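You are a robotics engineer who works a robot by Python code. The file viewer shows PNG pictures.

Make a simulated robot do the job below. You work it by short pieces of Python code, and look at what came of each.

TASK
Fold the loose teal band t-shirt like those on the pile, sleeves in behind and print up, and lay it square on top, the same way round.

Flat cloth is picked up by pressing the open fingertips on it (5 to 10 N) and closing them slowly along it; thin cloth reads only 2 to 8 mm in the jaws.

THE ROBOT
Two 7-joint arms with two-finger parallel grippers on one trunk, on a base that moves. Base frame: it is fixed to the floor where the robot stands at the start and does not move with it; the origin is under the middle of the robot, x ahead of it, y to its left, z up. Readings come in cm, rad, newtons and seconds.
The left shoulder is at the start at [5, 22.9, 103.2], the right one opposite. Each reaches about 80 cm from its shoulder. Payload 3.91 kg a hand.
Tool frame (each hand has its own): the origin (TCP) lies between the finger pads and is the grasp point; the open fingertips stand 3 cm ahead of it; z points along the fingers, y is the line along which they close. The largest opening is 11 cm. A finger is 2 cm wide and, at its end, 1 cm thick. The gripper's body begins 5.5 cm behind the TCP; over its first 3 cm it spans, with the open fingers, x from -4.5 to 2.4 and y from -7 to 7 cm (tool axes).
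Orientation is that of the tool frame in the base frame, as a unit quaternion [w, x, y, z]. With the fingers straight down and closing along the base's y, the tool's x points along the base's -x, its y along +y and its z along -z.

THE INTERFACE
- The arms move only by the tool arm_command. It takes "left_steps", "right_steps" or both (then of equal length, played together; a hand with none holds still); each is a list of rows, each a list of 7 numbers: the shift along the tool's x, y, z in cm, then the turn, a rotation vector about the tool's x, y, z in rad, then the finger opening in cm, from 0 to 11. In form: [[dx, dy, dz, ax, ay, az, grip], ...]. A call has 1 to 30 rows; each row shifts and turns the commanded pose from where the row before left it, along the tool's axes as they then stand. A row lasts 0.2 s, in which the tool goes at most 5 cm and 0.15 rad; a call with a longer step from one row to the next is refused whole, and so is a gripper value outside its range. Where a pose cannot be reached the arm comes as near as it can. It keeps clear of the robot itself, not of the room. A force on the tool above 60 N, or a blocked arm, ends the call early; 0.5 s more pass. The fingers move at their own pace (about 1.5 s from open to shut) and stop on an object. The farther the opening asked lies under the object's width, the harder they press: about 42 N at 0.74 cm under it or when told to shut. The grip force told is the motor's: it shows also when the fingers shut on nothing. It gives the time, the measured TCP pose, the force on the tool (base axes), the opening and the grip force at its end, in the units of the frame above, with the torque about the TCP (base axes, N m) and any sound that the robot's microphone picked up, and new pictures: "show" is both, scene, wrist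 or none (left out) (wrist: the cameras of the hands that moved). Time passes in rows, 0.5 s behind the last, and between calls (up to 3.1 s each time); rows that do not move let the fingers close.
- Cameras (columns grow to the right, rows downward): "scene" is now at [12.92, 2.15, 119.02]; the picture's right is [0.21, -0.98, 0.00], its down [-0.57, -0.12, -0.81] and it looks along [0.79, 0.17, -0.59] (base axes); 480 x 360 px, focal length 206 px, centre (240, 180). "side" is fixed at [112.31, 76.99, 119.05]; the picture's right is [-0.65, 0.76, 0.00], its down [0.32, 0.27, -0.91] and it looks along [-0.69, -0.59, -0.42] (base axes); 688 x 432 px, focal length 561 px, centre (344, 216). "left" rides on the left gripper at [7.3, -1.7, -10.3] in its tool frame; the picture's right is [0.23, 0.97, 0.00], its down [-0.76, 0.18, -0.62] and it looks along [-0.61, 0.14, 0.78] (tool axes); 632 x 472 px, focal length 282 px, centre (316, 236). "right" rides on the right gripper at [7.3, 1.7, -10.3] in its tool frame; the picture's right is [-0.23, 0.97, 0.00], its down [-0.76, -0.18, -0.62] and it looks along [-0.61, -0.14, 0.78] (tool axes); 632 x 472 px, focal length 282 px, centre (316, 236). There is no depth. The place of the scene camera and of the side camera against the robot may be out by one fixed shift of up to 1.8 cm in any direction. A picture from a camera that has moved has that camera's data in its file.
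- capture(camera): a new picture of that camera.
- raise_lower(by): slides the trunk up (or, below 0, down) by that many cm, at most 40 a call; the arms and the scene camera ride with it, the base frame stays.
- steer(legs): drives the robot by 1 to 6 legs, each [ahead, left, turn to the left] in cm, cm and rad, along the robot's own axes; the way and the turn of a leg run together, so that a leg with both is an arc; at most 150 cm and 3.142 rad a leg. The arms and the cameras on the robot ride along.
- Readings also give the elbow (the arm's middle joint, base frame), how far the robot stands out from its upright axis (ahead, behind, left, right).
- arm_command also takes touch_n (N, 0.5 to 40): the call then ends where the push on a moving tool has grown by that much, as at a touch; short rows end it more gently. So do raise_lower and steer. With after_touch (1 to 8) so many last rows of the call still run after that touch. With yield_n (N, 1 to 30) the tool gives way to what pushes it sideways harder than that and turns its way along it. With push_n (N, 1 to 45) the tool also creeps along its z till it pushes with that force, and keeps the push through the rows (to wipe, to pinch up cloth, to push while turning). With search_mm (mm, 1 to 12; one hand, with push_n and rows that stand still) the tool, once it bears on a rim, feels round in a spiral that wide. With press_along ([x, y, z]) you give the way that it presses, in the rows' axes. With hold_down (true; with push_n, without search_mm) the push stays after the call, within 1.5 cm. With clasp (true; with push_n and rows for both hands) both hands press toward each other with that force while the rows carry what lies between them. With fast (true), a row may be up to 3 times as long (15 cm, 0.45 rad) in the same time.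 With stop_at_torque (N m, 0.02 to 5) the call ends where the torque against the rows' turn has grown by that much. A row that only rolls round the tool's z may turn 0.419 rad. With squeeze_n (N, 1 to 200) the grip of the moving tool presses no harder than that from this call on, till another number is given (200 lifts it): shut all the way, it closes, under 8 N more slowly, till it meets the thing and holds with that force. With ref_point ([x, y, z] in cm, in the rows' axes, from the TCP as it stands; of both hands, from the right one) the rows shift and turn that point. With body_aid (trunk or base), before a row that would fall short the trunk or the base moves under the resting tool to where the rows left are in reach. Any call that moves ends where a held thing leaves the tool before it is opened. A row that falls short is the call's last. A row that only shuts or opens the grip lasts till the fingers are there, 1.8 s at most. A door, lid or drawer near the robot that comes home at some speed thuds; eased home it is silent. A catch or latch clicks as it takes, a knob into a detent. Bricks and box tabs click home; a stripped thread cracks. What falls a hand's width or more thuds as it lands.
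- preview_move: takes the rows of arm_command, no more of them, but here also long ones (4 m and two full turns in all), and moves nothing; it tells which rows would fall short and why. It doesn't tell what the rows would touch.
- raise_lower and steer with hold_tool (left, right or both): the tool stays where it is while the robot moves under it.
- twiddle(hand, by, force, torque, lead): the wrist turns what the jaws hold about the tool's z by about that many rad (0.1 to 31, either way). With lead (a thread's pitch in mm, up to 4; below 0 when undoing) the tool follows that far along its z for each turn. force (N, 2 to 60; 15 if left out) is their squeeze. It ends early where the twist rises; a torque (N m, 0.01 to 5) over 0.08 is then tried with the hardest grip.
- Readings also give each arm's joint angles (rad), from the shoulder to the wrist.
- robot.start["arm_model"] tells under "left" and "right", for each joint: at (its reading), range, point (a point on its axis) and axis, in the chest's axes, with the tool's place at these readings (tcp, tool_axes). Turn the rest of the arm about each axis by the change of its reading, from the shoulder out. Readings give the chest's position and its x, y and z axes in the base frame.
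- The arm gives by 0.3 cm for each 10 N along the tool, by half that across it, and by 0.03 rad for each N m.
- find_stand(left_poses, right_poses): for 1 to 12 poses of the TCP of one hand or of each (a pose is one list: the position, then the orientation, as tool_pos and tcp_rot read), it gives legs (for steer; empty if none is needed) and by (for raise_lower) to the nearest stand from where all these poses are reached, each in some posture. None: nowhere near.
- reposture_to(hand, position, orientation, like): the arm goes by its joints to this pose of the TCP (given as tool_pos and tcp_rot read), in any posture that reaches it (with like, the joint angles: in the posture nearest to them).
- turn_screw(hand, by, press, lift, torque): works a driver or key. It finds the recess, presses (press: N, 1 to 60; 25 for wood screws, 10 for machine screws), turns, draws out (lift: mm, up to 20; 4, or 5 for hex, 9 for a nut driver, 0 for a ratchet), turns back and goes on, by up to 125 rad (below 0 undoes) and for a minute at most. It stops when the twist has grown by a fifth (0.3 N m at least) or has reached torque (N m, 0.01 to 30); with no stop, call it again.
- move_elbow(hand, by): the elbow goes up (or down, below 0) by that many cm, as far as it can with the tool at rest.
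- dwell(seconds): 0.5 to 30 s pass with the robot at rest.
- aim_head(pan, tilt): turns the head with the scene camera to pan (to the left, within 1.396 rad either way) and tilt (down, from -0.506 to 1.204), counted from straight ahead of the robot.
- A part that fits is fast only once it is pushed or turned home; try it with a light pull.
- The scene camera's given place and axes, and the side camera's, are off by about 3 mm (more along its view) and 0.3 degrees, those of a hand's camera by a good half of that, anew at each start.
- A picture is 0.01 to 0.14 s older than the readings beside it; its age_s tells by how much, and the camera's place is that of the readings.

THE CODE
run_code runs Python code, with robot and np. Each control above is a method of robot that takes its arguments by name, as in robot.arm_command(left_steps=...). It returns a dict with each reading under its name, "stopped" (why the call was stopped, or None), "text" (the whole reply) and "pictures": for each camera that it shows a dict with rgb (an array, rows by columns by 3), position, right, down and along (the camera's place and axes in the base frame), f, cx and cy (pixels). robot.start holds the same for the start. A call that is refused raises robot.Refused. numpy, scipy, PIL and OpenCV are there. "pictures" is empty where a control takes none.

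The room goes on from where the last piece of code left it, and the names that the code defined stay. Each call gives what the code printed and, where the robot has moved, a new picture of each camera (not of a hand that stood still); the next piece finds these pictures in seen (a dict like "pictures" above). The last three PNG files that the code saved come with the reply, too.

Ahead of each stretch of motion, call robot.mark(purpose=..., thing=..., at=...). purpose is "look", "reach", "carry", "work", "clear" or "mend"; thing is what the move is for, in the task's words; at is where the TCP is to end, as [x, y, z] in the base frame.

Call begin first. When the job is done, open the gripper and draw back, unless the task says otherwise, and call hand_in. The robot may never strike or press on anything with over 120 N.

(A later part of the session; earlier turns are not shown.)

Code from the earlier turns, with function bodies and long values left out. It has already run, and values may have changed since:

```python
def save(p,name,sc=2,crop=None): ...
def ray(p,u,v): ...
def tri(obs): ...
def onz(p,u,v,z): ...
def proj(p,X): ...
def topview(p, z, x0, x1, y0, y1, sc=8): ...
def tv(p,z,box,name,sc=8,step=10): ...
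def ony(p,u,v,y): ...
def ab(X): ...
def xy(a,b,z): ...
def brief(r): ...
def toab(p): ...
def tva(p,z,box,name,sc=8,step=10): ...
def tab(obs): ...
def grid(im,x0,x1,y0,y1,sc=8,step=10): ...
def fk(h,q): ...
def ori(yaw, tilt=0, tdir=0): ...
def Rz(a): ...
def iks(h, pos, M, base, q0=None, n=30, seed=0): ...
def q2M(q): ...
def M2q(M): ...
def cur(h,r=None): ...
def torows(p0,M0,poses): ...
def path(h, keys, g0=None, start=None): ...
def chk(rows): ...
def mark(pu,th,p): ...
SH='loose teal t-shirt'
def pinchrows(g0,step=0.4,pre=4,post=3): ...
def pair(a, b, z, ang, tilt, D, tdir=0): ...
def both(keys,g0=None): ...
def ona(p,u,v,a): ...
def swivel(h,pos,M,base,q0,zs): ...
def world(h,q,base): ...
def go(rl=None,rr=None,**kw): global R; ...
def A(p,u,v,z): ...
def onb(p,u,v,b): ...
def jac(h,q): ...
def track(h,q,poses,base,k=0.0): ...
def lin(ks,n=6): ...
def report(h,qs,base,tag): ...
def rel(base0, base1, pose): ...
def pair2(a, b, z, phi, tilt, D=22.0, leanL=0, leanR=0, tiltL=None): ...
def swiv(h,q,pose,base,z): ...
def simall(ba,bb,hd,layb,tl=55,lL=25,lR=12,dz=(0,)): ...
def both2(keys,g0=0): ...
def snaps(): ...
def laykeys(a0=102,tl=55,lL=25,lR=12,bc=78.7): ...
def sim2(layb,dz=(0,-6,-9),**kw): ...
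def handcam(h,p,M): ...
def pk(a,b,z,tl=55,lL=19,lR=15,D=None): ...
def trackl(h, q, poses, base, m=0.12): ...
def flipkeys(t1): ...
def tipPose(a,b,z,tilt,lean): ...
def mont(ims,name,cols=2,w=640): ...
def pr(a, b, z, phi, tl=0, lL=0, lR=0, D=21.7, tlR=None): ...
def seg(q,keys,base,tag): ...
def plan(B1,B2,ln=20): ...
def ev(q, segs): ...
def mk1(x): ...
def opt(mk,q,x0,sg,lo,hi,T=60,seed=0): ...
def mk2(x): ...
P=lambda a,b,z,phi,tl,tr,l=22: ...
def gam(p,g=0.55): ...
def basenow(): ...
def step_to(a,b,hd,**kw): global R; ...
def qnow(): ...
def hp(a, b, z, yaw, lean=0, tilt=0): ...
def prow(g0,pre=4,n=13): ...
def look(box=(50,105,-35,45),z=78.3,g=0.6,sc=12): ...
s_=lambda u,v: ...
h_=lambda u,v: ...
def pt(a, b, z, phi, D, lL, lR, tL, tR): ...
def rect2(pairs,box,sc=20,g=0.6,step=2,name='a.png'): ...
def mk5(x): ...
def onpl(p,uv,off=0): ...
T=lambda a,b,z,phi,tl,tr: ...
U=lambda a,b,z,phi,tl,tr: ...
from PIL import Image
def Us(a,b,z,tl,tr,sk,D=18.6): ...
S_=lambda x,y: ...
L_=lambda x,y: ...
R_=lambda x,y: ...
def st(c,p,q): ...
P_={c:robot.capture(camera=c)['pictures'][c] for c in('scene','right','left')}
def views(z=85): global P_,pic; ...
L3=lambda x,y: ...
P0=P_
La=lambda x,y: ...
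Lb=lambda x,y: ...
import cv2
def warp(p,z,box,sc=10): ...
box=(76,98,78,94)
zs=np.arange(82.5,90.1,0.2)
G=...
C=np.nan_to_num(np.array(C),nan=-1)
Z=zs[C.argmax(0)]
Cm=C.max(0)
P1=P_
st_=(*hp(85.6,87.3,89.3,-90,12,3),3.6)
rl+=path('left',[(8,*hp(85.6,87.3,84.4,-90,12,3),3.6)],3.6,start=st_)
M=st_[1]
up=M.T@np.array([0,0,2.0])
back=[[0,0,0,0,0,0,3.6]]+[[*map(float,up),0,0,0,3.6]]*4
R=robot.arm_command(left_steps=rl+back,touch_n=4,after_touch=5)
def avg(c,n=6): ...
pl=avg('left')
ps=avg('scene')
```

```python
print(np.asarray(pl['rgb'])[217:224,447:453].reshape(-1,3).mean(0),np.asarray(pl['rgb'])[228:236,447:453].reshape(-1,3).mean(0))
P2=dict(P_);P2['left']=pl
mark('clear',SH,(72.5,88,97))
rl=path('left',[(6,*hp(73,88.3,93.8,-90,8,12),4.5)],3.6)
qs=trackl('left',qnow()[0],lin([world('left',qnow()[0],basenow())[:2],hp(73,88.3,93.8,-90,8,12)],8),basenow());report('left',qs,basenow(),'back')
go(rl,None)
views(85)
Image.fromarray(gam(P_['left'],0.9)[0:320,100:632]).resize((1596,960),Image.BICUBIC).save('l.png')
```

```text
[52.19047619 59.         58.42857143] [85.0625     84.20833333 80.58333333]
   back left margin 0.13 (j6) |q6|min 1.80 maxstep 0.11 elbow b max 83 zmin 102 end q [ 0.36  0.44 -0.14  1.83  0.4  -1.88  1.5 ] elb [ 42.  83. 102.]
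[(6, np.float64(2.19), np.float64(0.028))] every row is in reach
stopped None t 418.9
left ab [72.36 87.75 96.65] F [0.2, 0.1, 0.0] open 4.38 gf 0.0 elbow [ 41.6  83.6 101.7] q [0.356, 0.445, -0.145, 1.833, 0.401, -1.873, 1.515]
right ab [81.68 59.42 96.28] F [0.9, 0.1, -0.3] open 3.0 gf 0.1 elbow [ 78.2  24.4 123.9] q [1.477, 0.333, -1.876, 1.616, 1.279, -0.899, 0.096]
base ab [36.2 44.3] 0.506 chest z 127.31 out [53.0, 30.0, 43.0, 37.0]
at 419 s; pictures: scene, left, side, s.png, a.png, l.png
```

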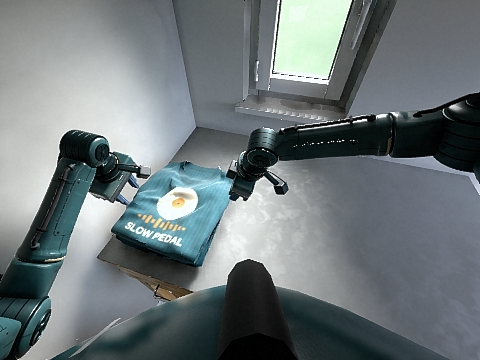

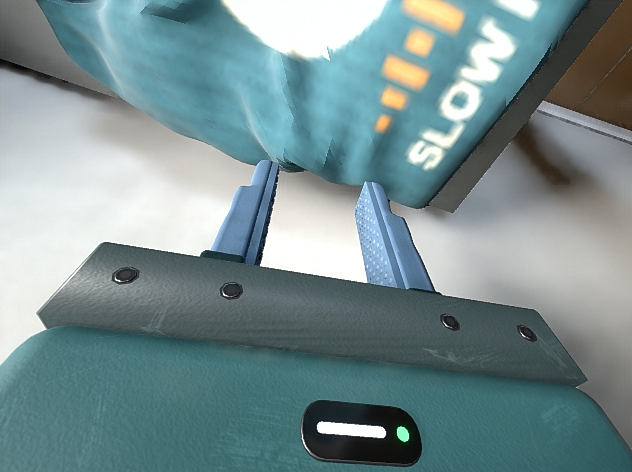

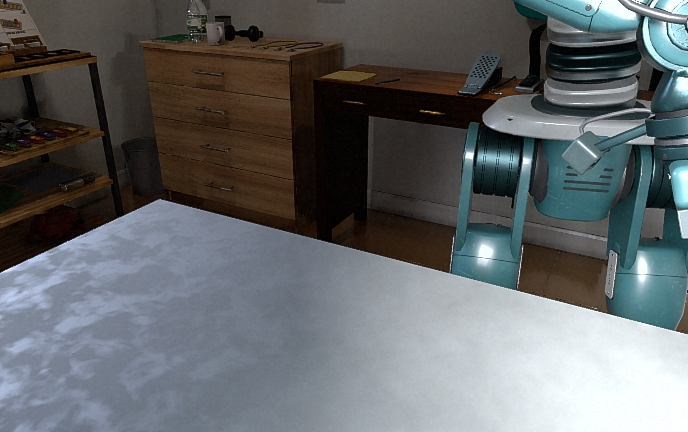

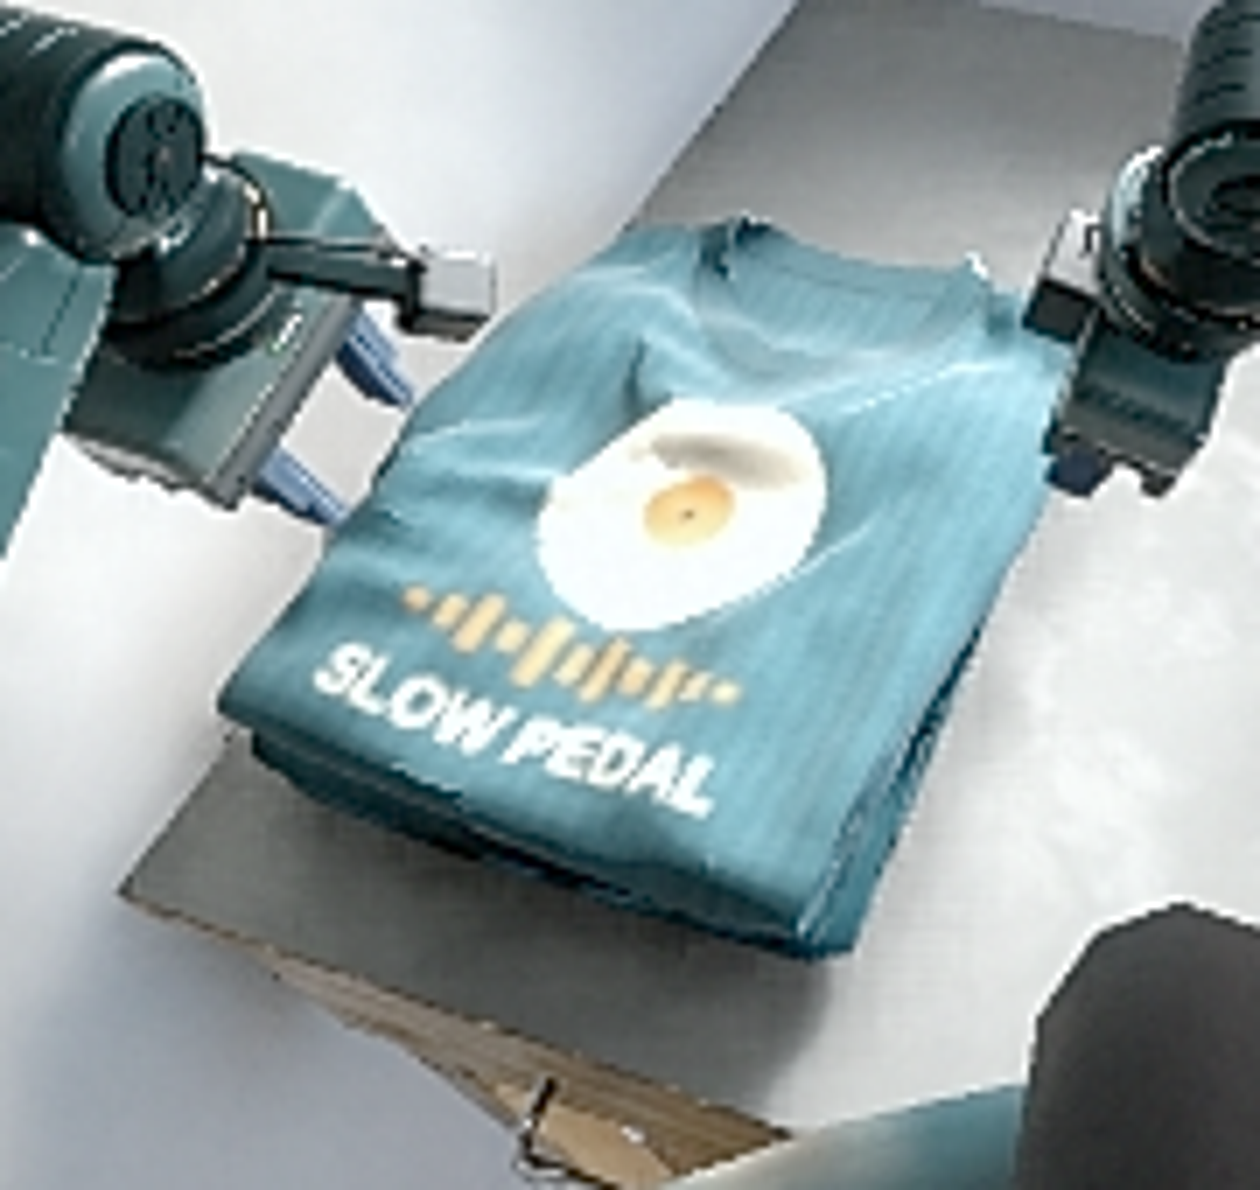

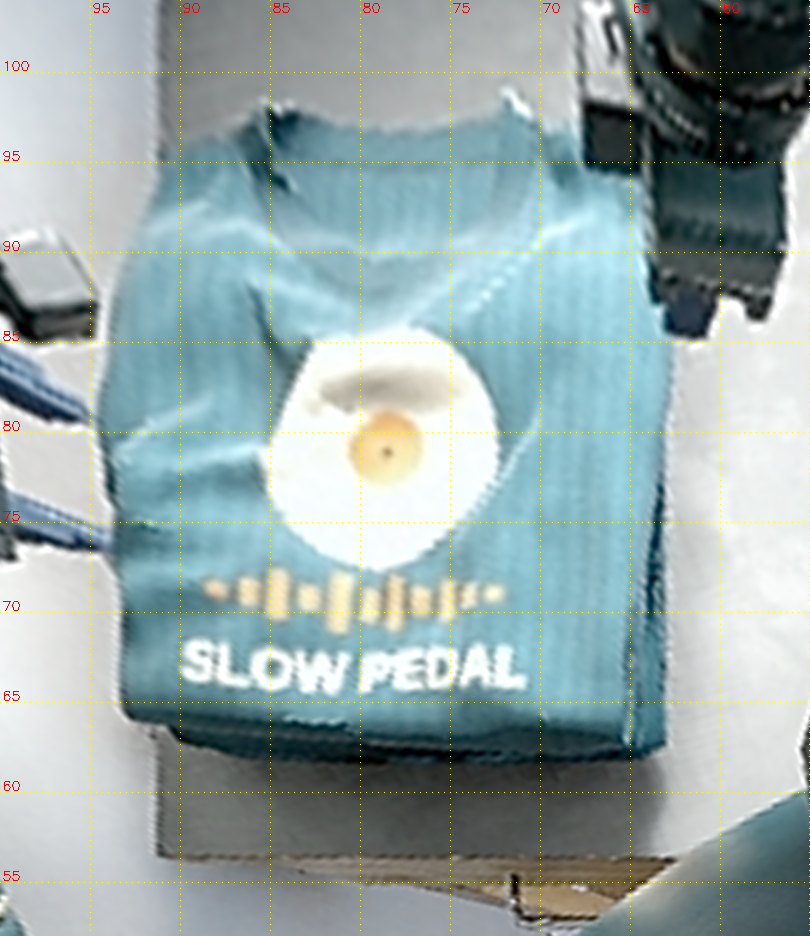

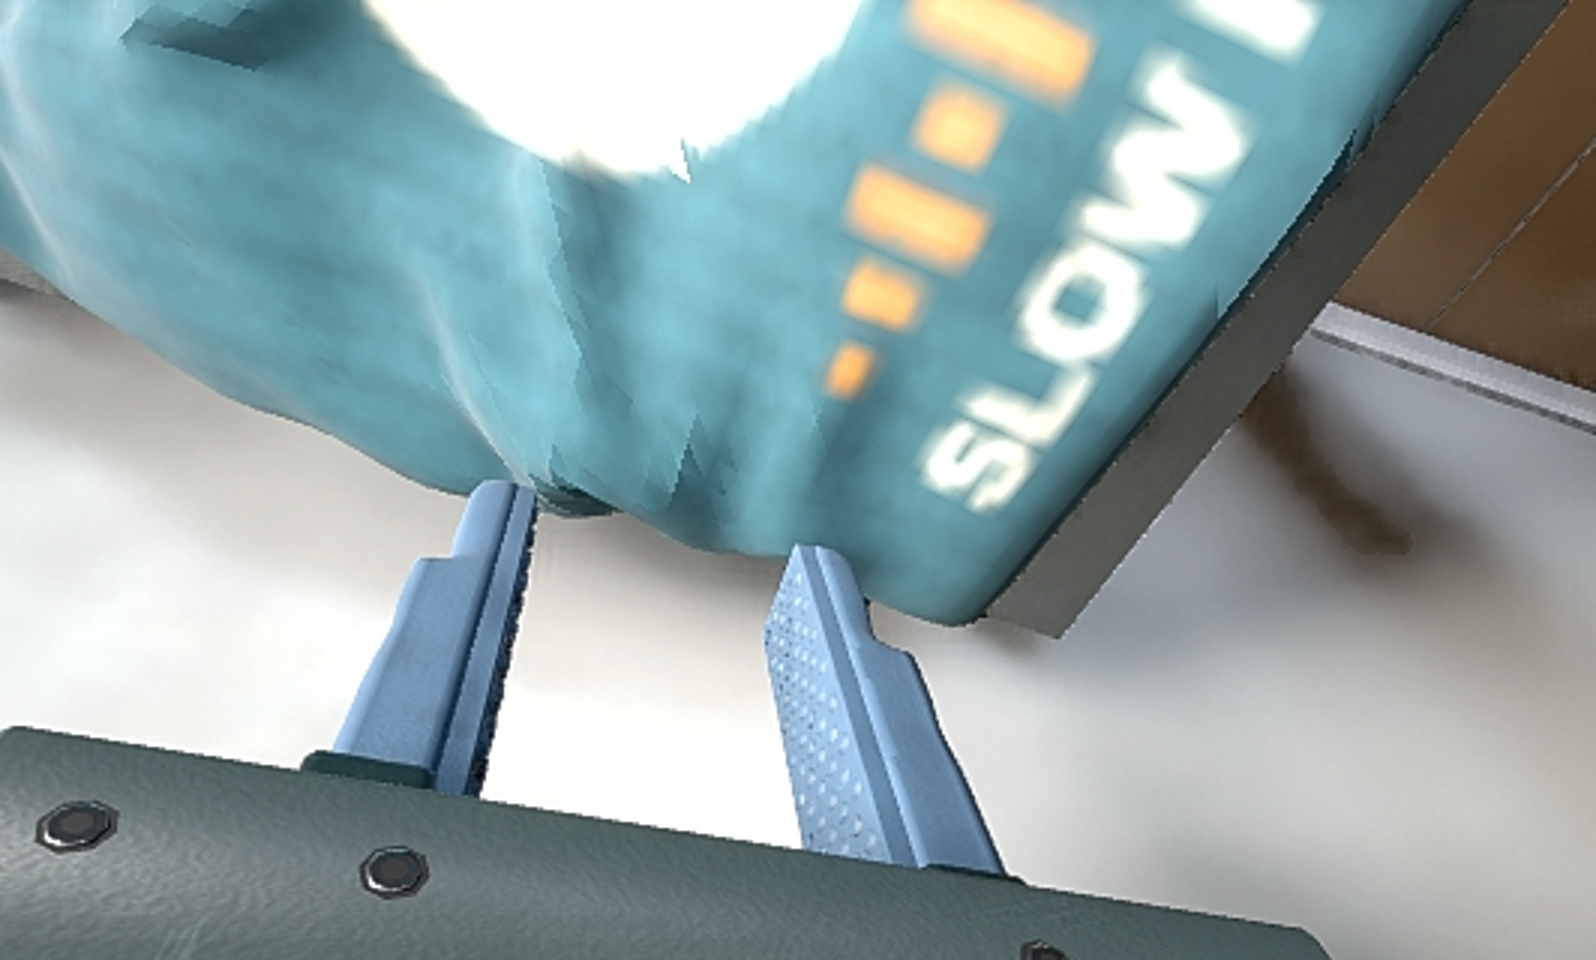

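```python
La=lambda x,y:(P2['left'],100+x/3,y/3)
Lb=lambda x,y:(P_['left'],100+x/3,y/3)
for n,p,q in [('bar1',(1310,530),(850,370)),('bar2',(1365,468),(882,294)),('bar3',(1425,410),(918,218)),('notch',(1186,371),(688,180)),('crease',(628,260),(123,38)),('crease2',(750,273),(258,68)),('corner',(1285,700),(960,625)),('kink',(1020,640),(550,485)),('S',(1385,590),(968,465))]:
    print(n,tab([La(*p),Lb(*q)]))
print('foldR',tab([S_(805,935),(P1['right'],100+1548/3,385/3)]))
print('shoulderR',[A(*S_(1090,335),z) for z in (83.5,84.5)])
print('text R',tab([S_(712,805),(P1['right'],100+1310/3,562/3)]),'bar R',tab([S_(728,695),(P1['right'],100+1107/3,608/3)]))
box=(64,92,80,95);zs=np.arange(82.5,90.1,0.2);C=[]
for z in zs:
    w=[warp(p,z,box) for p in(P2['left'],P_['left'])]
    w=[cv2.GaussianBlur(x,(0,0),1.0)-cv2.GaussianBlur(x,(0,0),4) for x in w]
    C.append(G(w[0]*w[1])/np.sqrt(G(w[0]**2)*G(w[1]**2)+1e-6))
C=np.nan_to_num(np.array(C),nan=-1);Z=zs[C.argmax(0)];Cm=C.max(0)
print('     ',' '.join('%5d'%b for b in range(93,81,-1)))
for a in range(90,65,-2):
    print('%5d'%a,' '.join(('%5.1f'%Z[int((92-a)*10),int((95-b)*10)]) if Cm[int((92-a)*10),int((95-b)*10)]>0.55 else '    .' for b in range(93,81,-1)))
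```

```text
bar1 (array([70.45, 86.2 , 87.19]), array([0.01, 0.01]))
bar2 (array([70.42, 84.63, 86.95]), array([0.01, 0.01]))
bar3 (array([70.34, 83.19, 86.85]), array([0.01, 0.01]))
notch (array([75.  , 84.04, 86.11]), array([0.01, 0.01]))
crease (array([87.25, 84.83, 86.69]), array([0.02, 0.02]))
crease2 (array([84.71, 84.74, 85.88]), array([0., 0.]))
corner (array([64.59, 92.57, 85.42]), array([0.02, 0.02]))
kink (array([76.02, 89.96, 89.23]), array([0.12, 0.12]))
S (array([67.06, 87.42, 86.84]), array([0.05, 0.05]))
foldR (array([62.65, 65.08, 86.15]), array([0.51, 0.51]))
shoulderR [array([96.4, 64.3, 83.5]), array([95.6, 64. , 84.5])]
text R (array([65.79, 70.13, 87.02]), array([0.21, 0.21])) bar R (array([70.42, 71.84, 86.79]), array([0.27, 0.27]))
         93    92    91    90    89    88    87    86    85    84    83    82
   90     .     .  84.9  85.9  82.5     .     .     .     .     .     .     .
   88     .     .     .     .  87.1  86.9     .     .     .     .     .     .
   86  86.5  86.7  86.9  87.3  87.3  87.3     .     .     .     .     .     .
   84  86.9  86.9  87.1  87.3  87.1  86.9  86.9     .     .     .     .     .
   82  85.7     .     .     .  86.3  86.7  86.3     .     .     .     .     .
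   80     .     .     .     .  87.1  87.1  86.7  85.1     .     .     .     .
   78     .     .  87.1  87.5  87.7  87.7  87.3  87.3     .     .     .     .
   76     .  87.3  82.5  82.7  82.5  87.9  87.7  86.7  85.9     .     .     .
   74     .     .     .  83.9  88.3  87.9  87.3  86.9  86.1     .     .     .
   72     .     .     .  83.7  87.5  87.5  87.3  87.1  87.1  86.9     .     .
   70     .     .     .  83.9  87.5  87.3  87.1  87.1  86.5     .     .     .
   68     .     .     .  86.7  86.7  86.7  86.7     .     .     .     .     .
   66  85.7  85.9  85.9  85.3  86.7  86.7     .     .     .     .     .     .
at 419 s; pictures: none, as the robot has not moved
```

```python
mark('clear',SH,(56,83,102))
kl=[(5,(hp(71.5,86.5,99.5,-90,12,24),hp(78,57,99,-90,20,14)),8.0)]
seg(qnow(),[k[1] for k in kl],basenow(),'out')
rl=path('left',[(5,*kl[0][1][0],8.0)],4.5);rr=path('right',[(5,*kl[0][1][1],8.0)],3.0)
go(rl,rr)
step_to(22.5,41.5,0.296)
ps=avg('scene')
Image.fromarray(gam(ps,0.75)[110:260,100:270]).resize((1360,1200),Image.BICUBIC).save('s.png')
q_=dict(ps);q_['rgb']=gam(ps,0.8);tva(q_,85.5,(52,104,55,100),'a.png',18,5)
```

```text
out left margin 0.13 (j6) |q6|min 1.87 maxstep 0.04 elbow b max 84 zmin 101 end q [ 0.26  0.46 -0.08  2.14  0.37 -1.87  1.59] elb [ 39.  83. 101.]
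   out right margin 0.54 (j4) |q6|min 0.91 maxstep 0.05 elbow b max 24 zmin 124 end q [ 1.6   0.44 -1.88  1.97  1.11 -1.03  0.37] elb [ 79.  21. 128.]
[(5, np.float64(1.24), np.float64(0.043)), (5, np.float64(1.56), np.float64(0.021))] every row is in reach
stopped None t 420.4
left ab [ 70.26  85.91 102.09] F [0.1, 0.2, -0.3] open 7.95 gf 0.0 elbow [ 38.9  83.3 100.8] q [0.258, 0.456, -0.08, 2.135, 0.36, -1.874, 1.587]
right ab [ 77.33  55.96 101.77] F [1.1, 0.6, -0.3] open 8.03 gf 0.1 elbow [ 78.3  21.1 127.3] q [1.592, 0.449, -1.868, 1.969, 1.11, -1.035, 0.351]
base ab [36.2 44.3] 0.506 chest z 127.31 out [51.0, 30.0, 43.0, 40.0]
stopped None t 422.1
left ab [ 56.39  83.17 102.18] F [0.2, 0.1, -0.4] open 7.95 gf 0.0 elbow [ 25.1  80.5 100.9] q [0.26, 0.456, -0.079, 2.133, 0.361, -1.876, 1.587]
right ab [ 63.43  53.23 101.81] F [0.9, 0.1, -0.1] open 8.03 gf 0.0 elbow [ 64.5  18.2 127.3] q [1.592, 0.447, -1.868, 1.967, 1.112, -1.035, 0.349]
base ab [22.2 41.6] 0.502 chest z 127.32 out [51.0, 30.0, 43.0, 40.0]
at 422 s; pictures: scene, right, left, side, s.png, a.png
```

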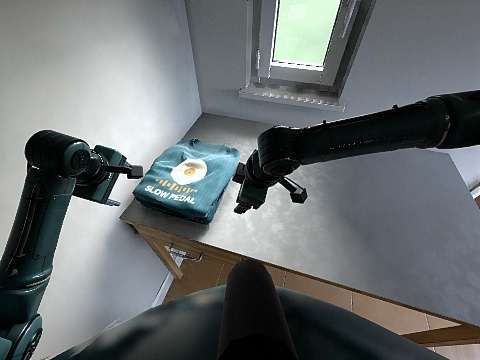

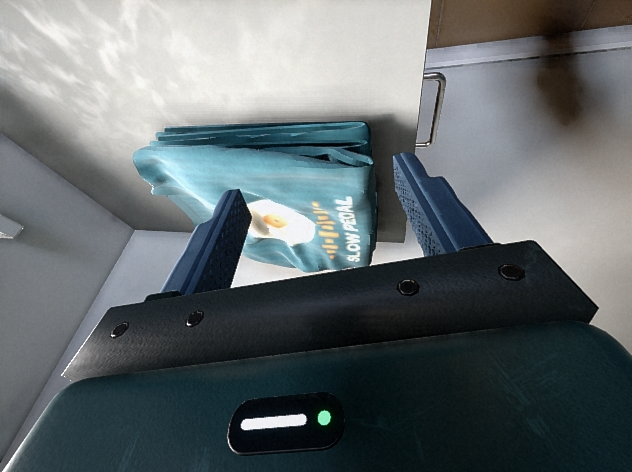

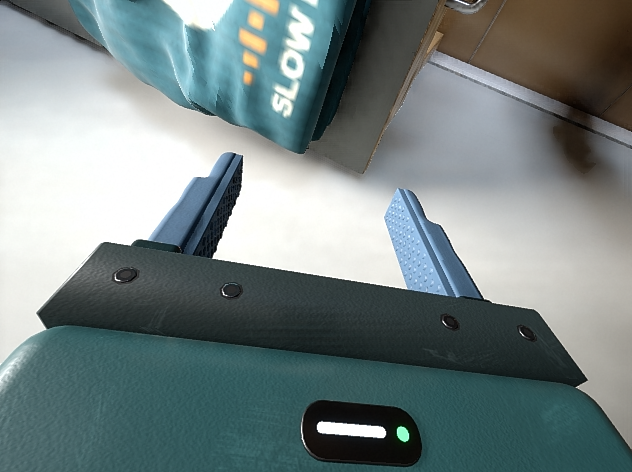

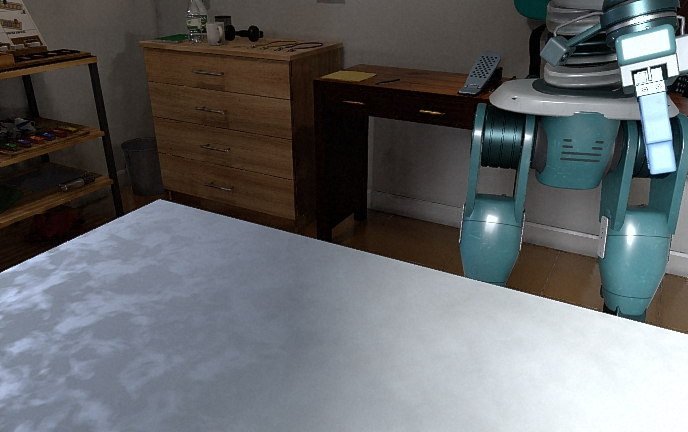

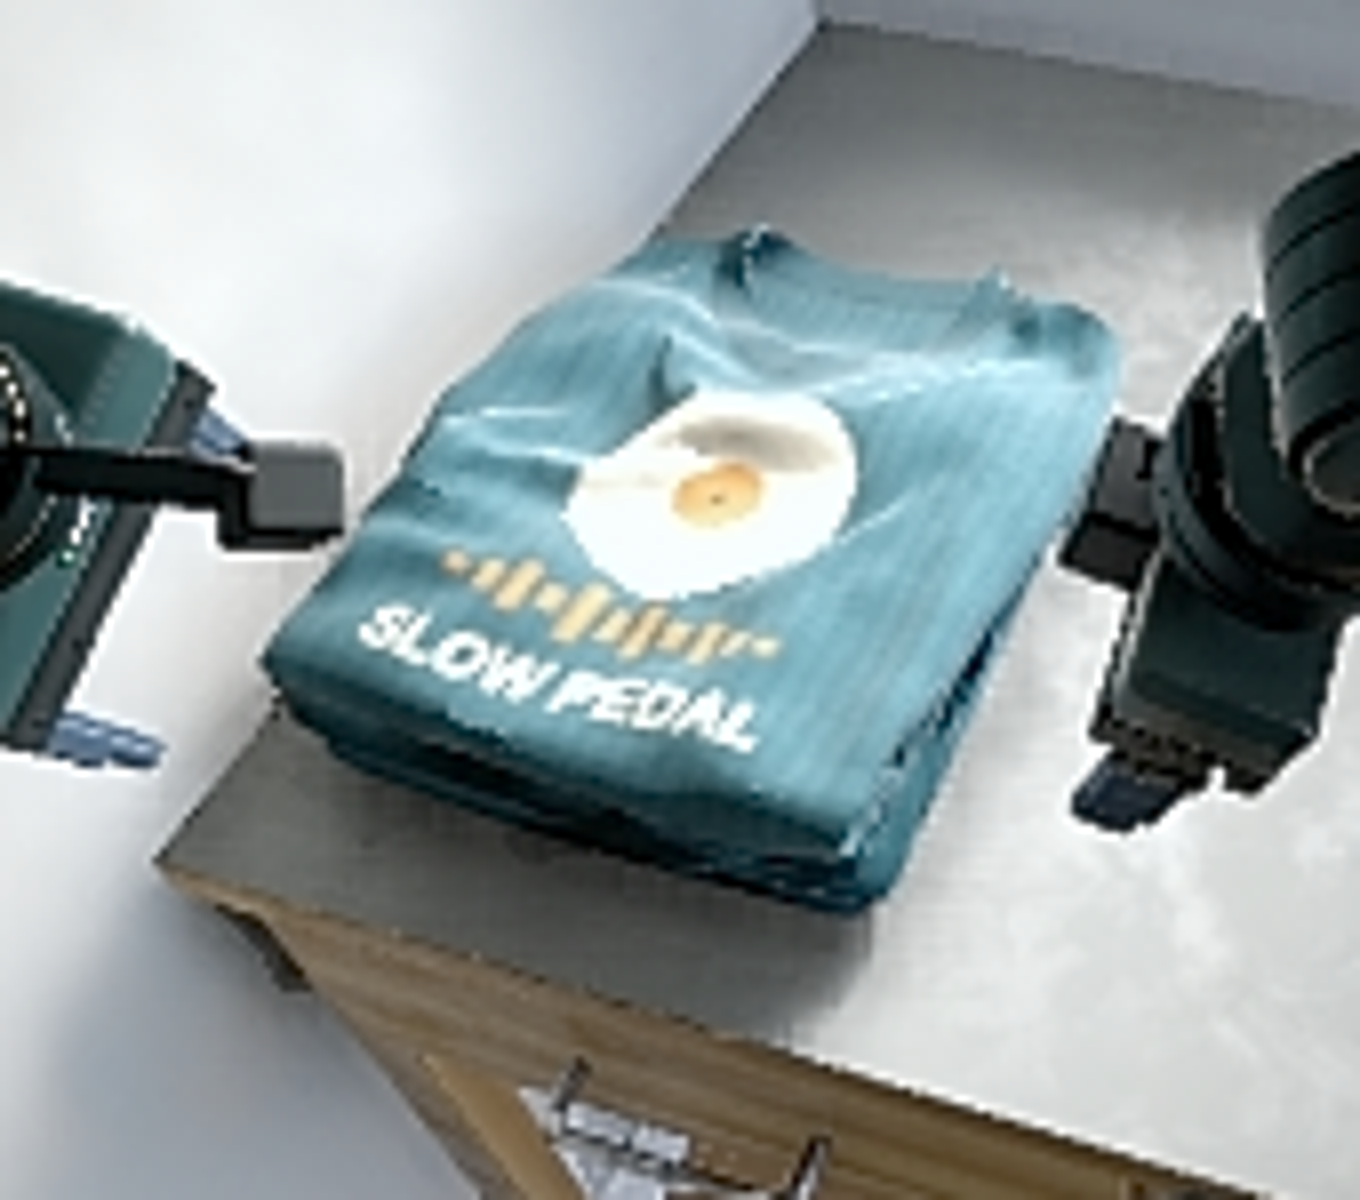

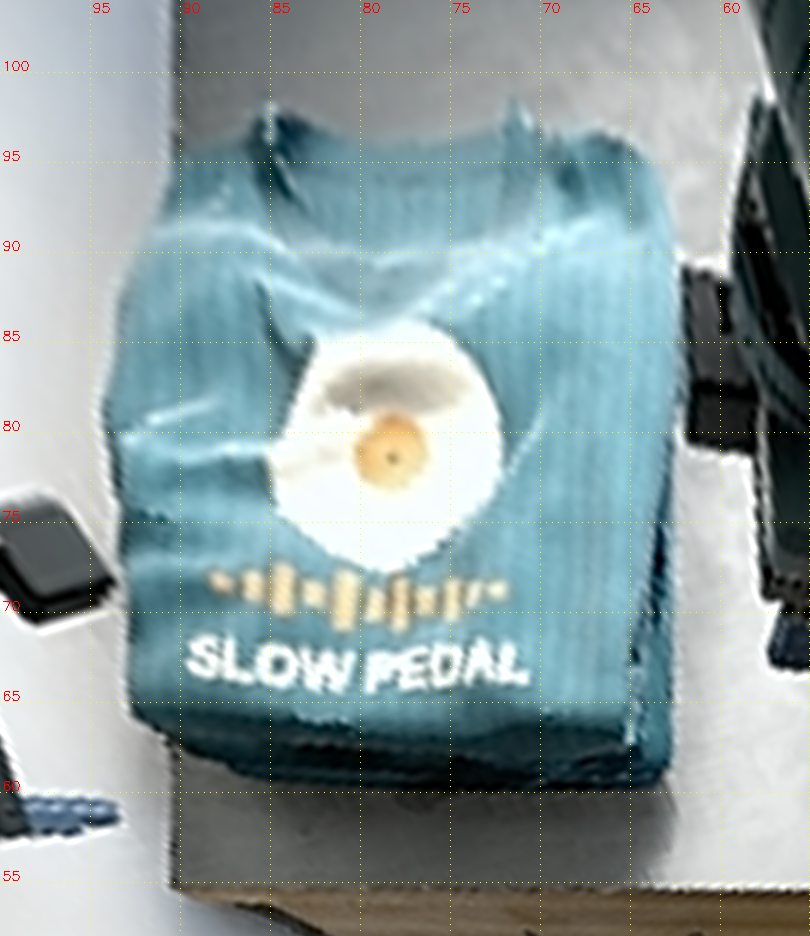

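Request:
hand_in()

```text
Handed in.
```

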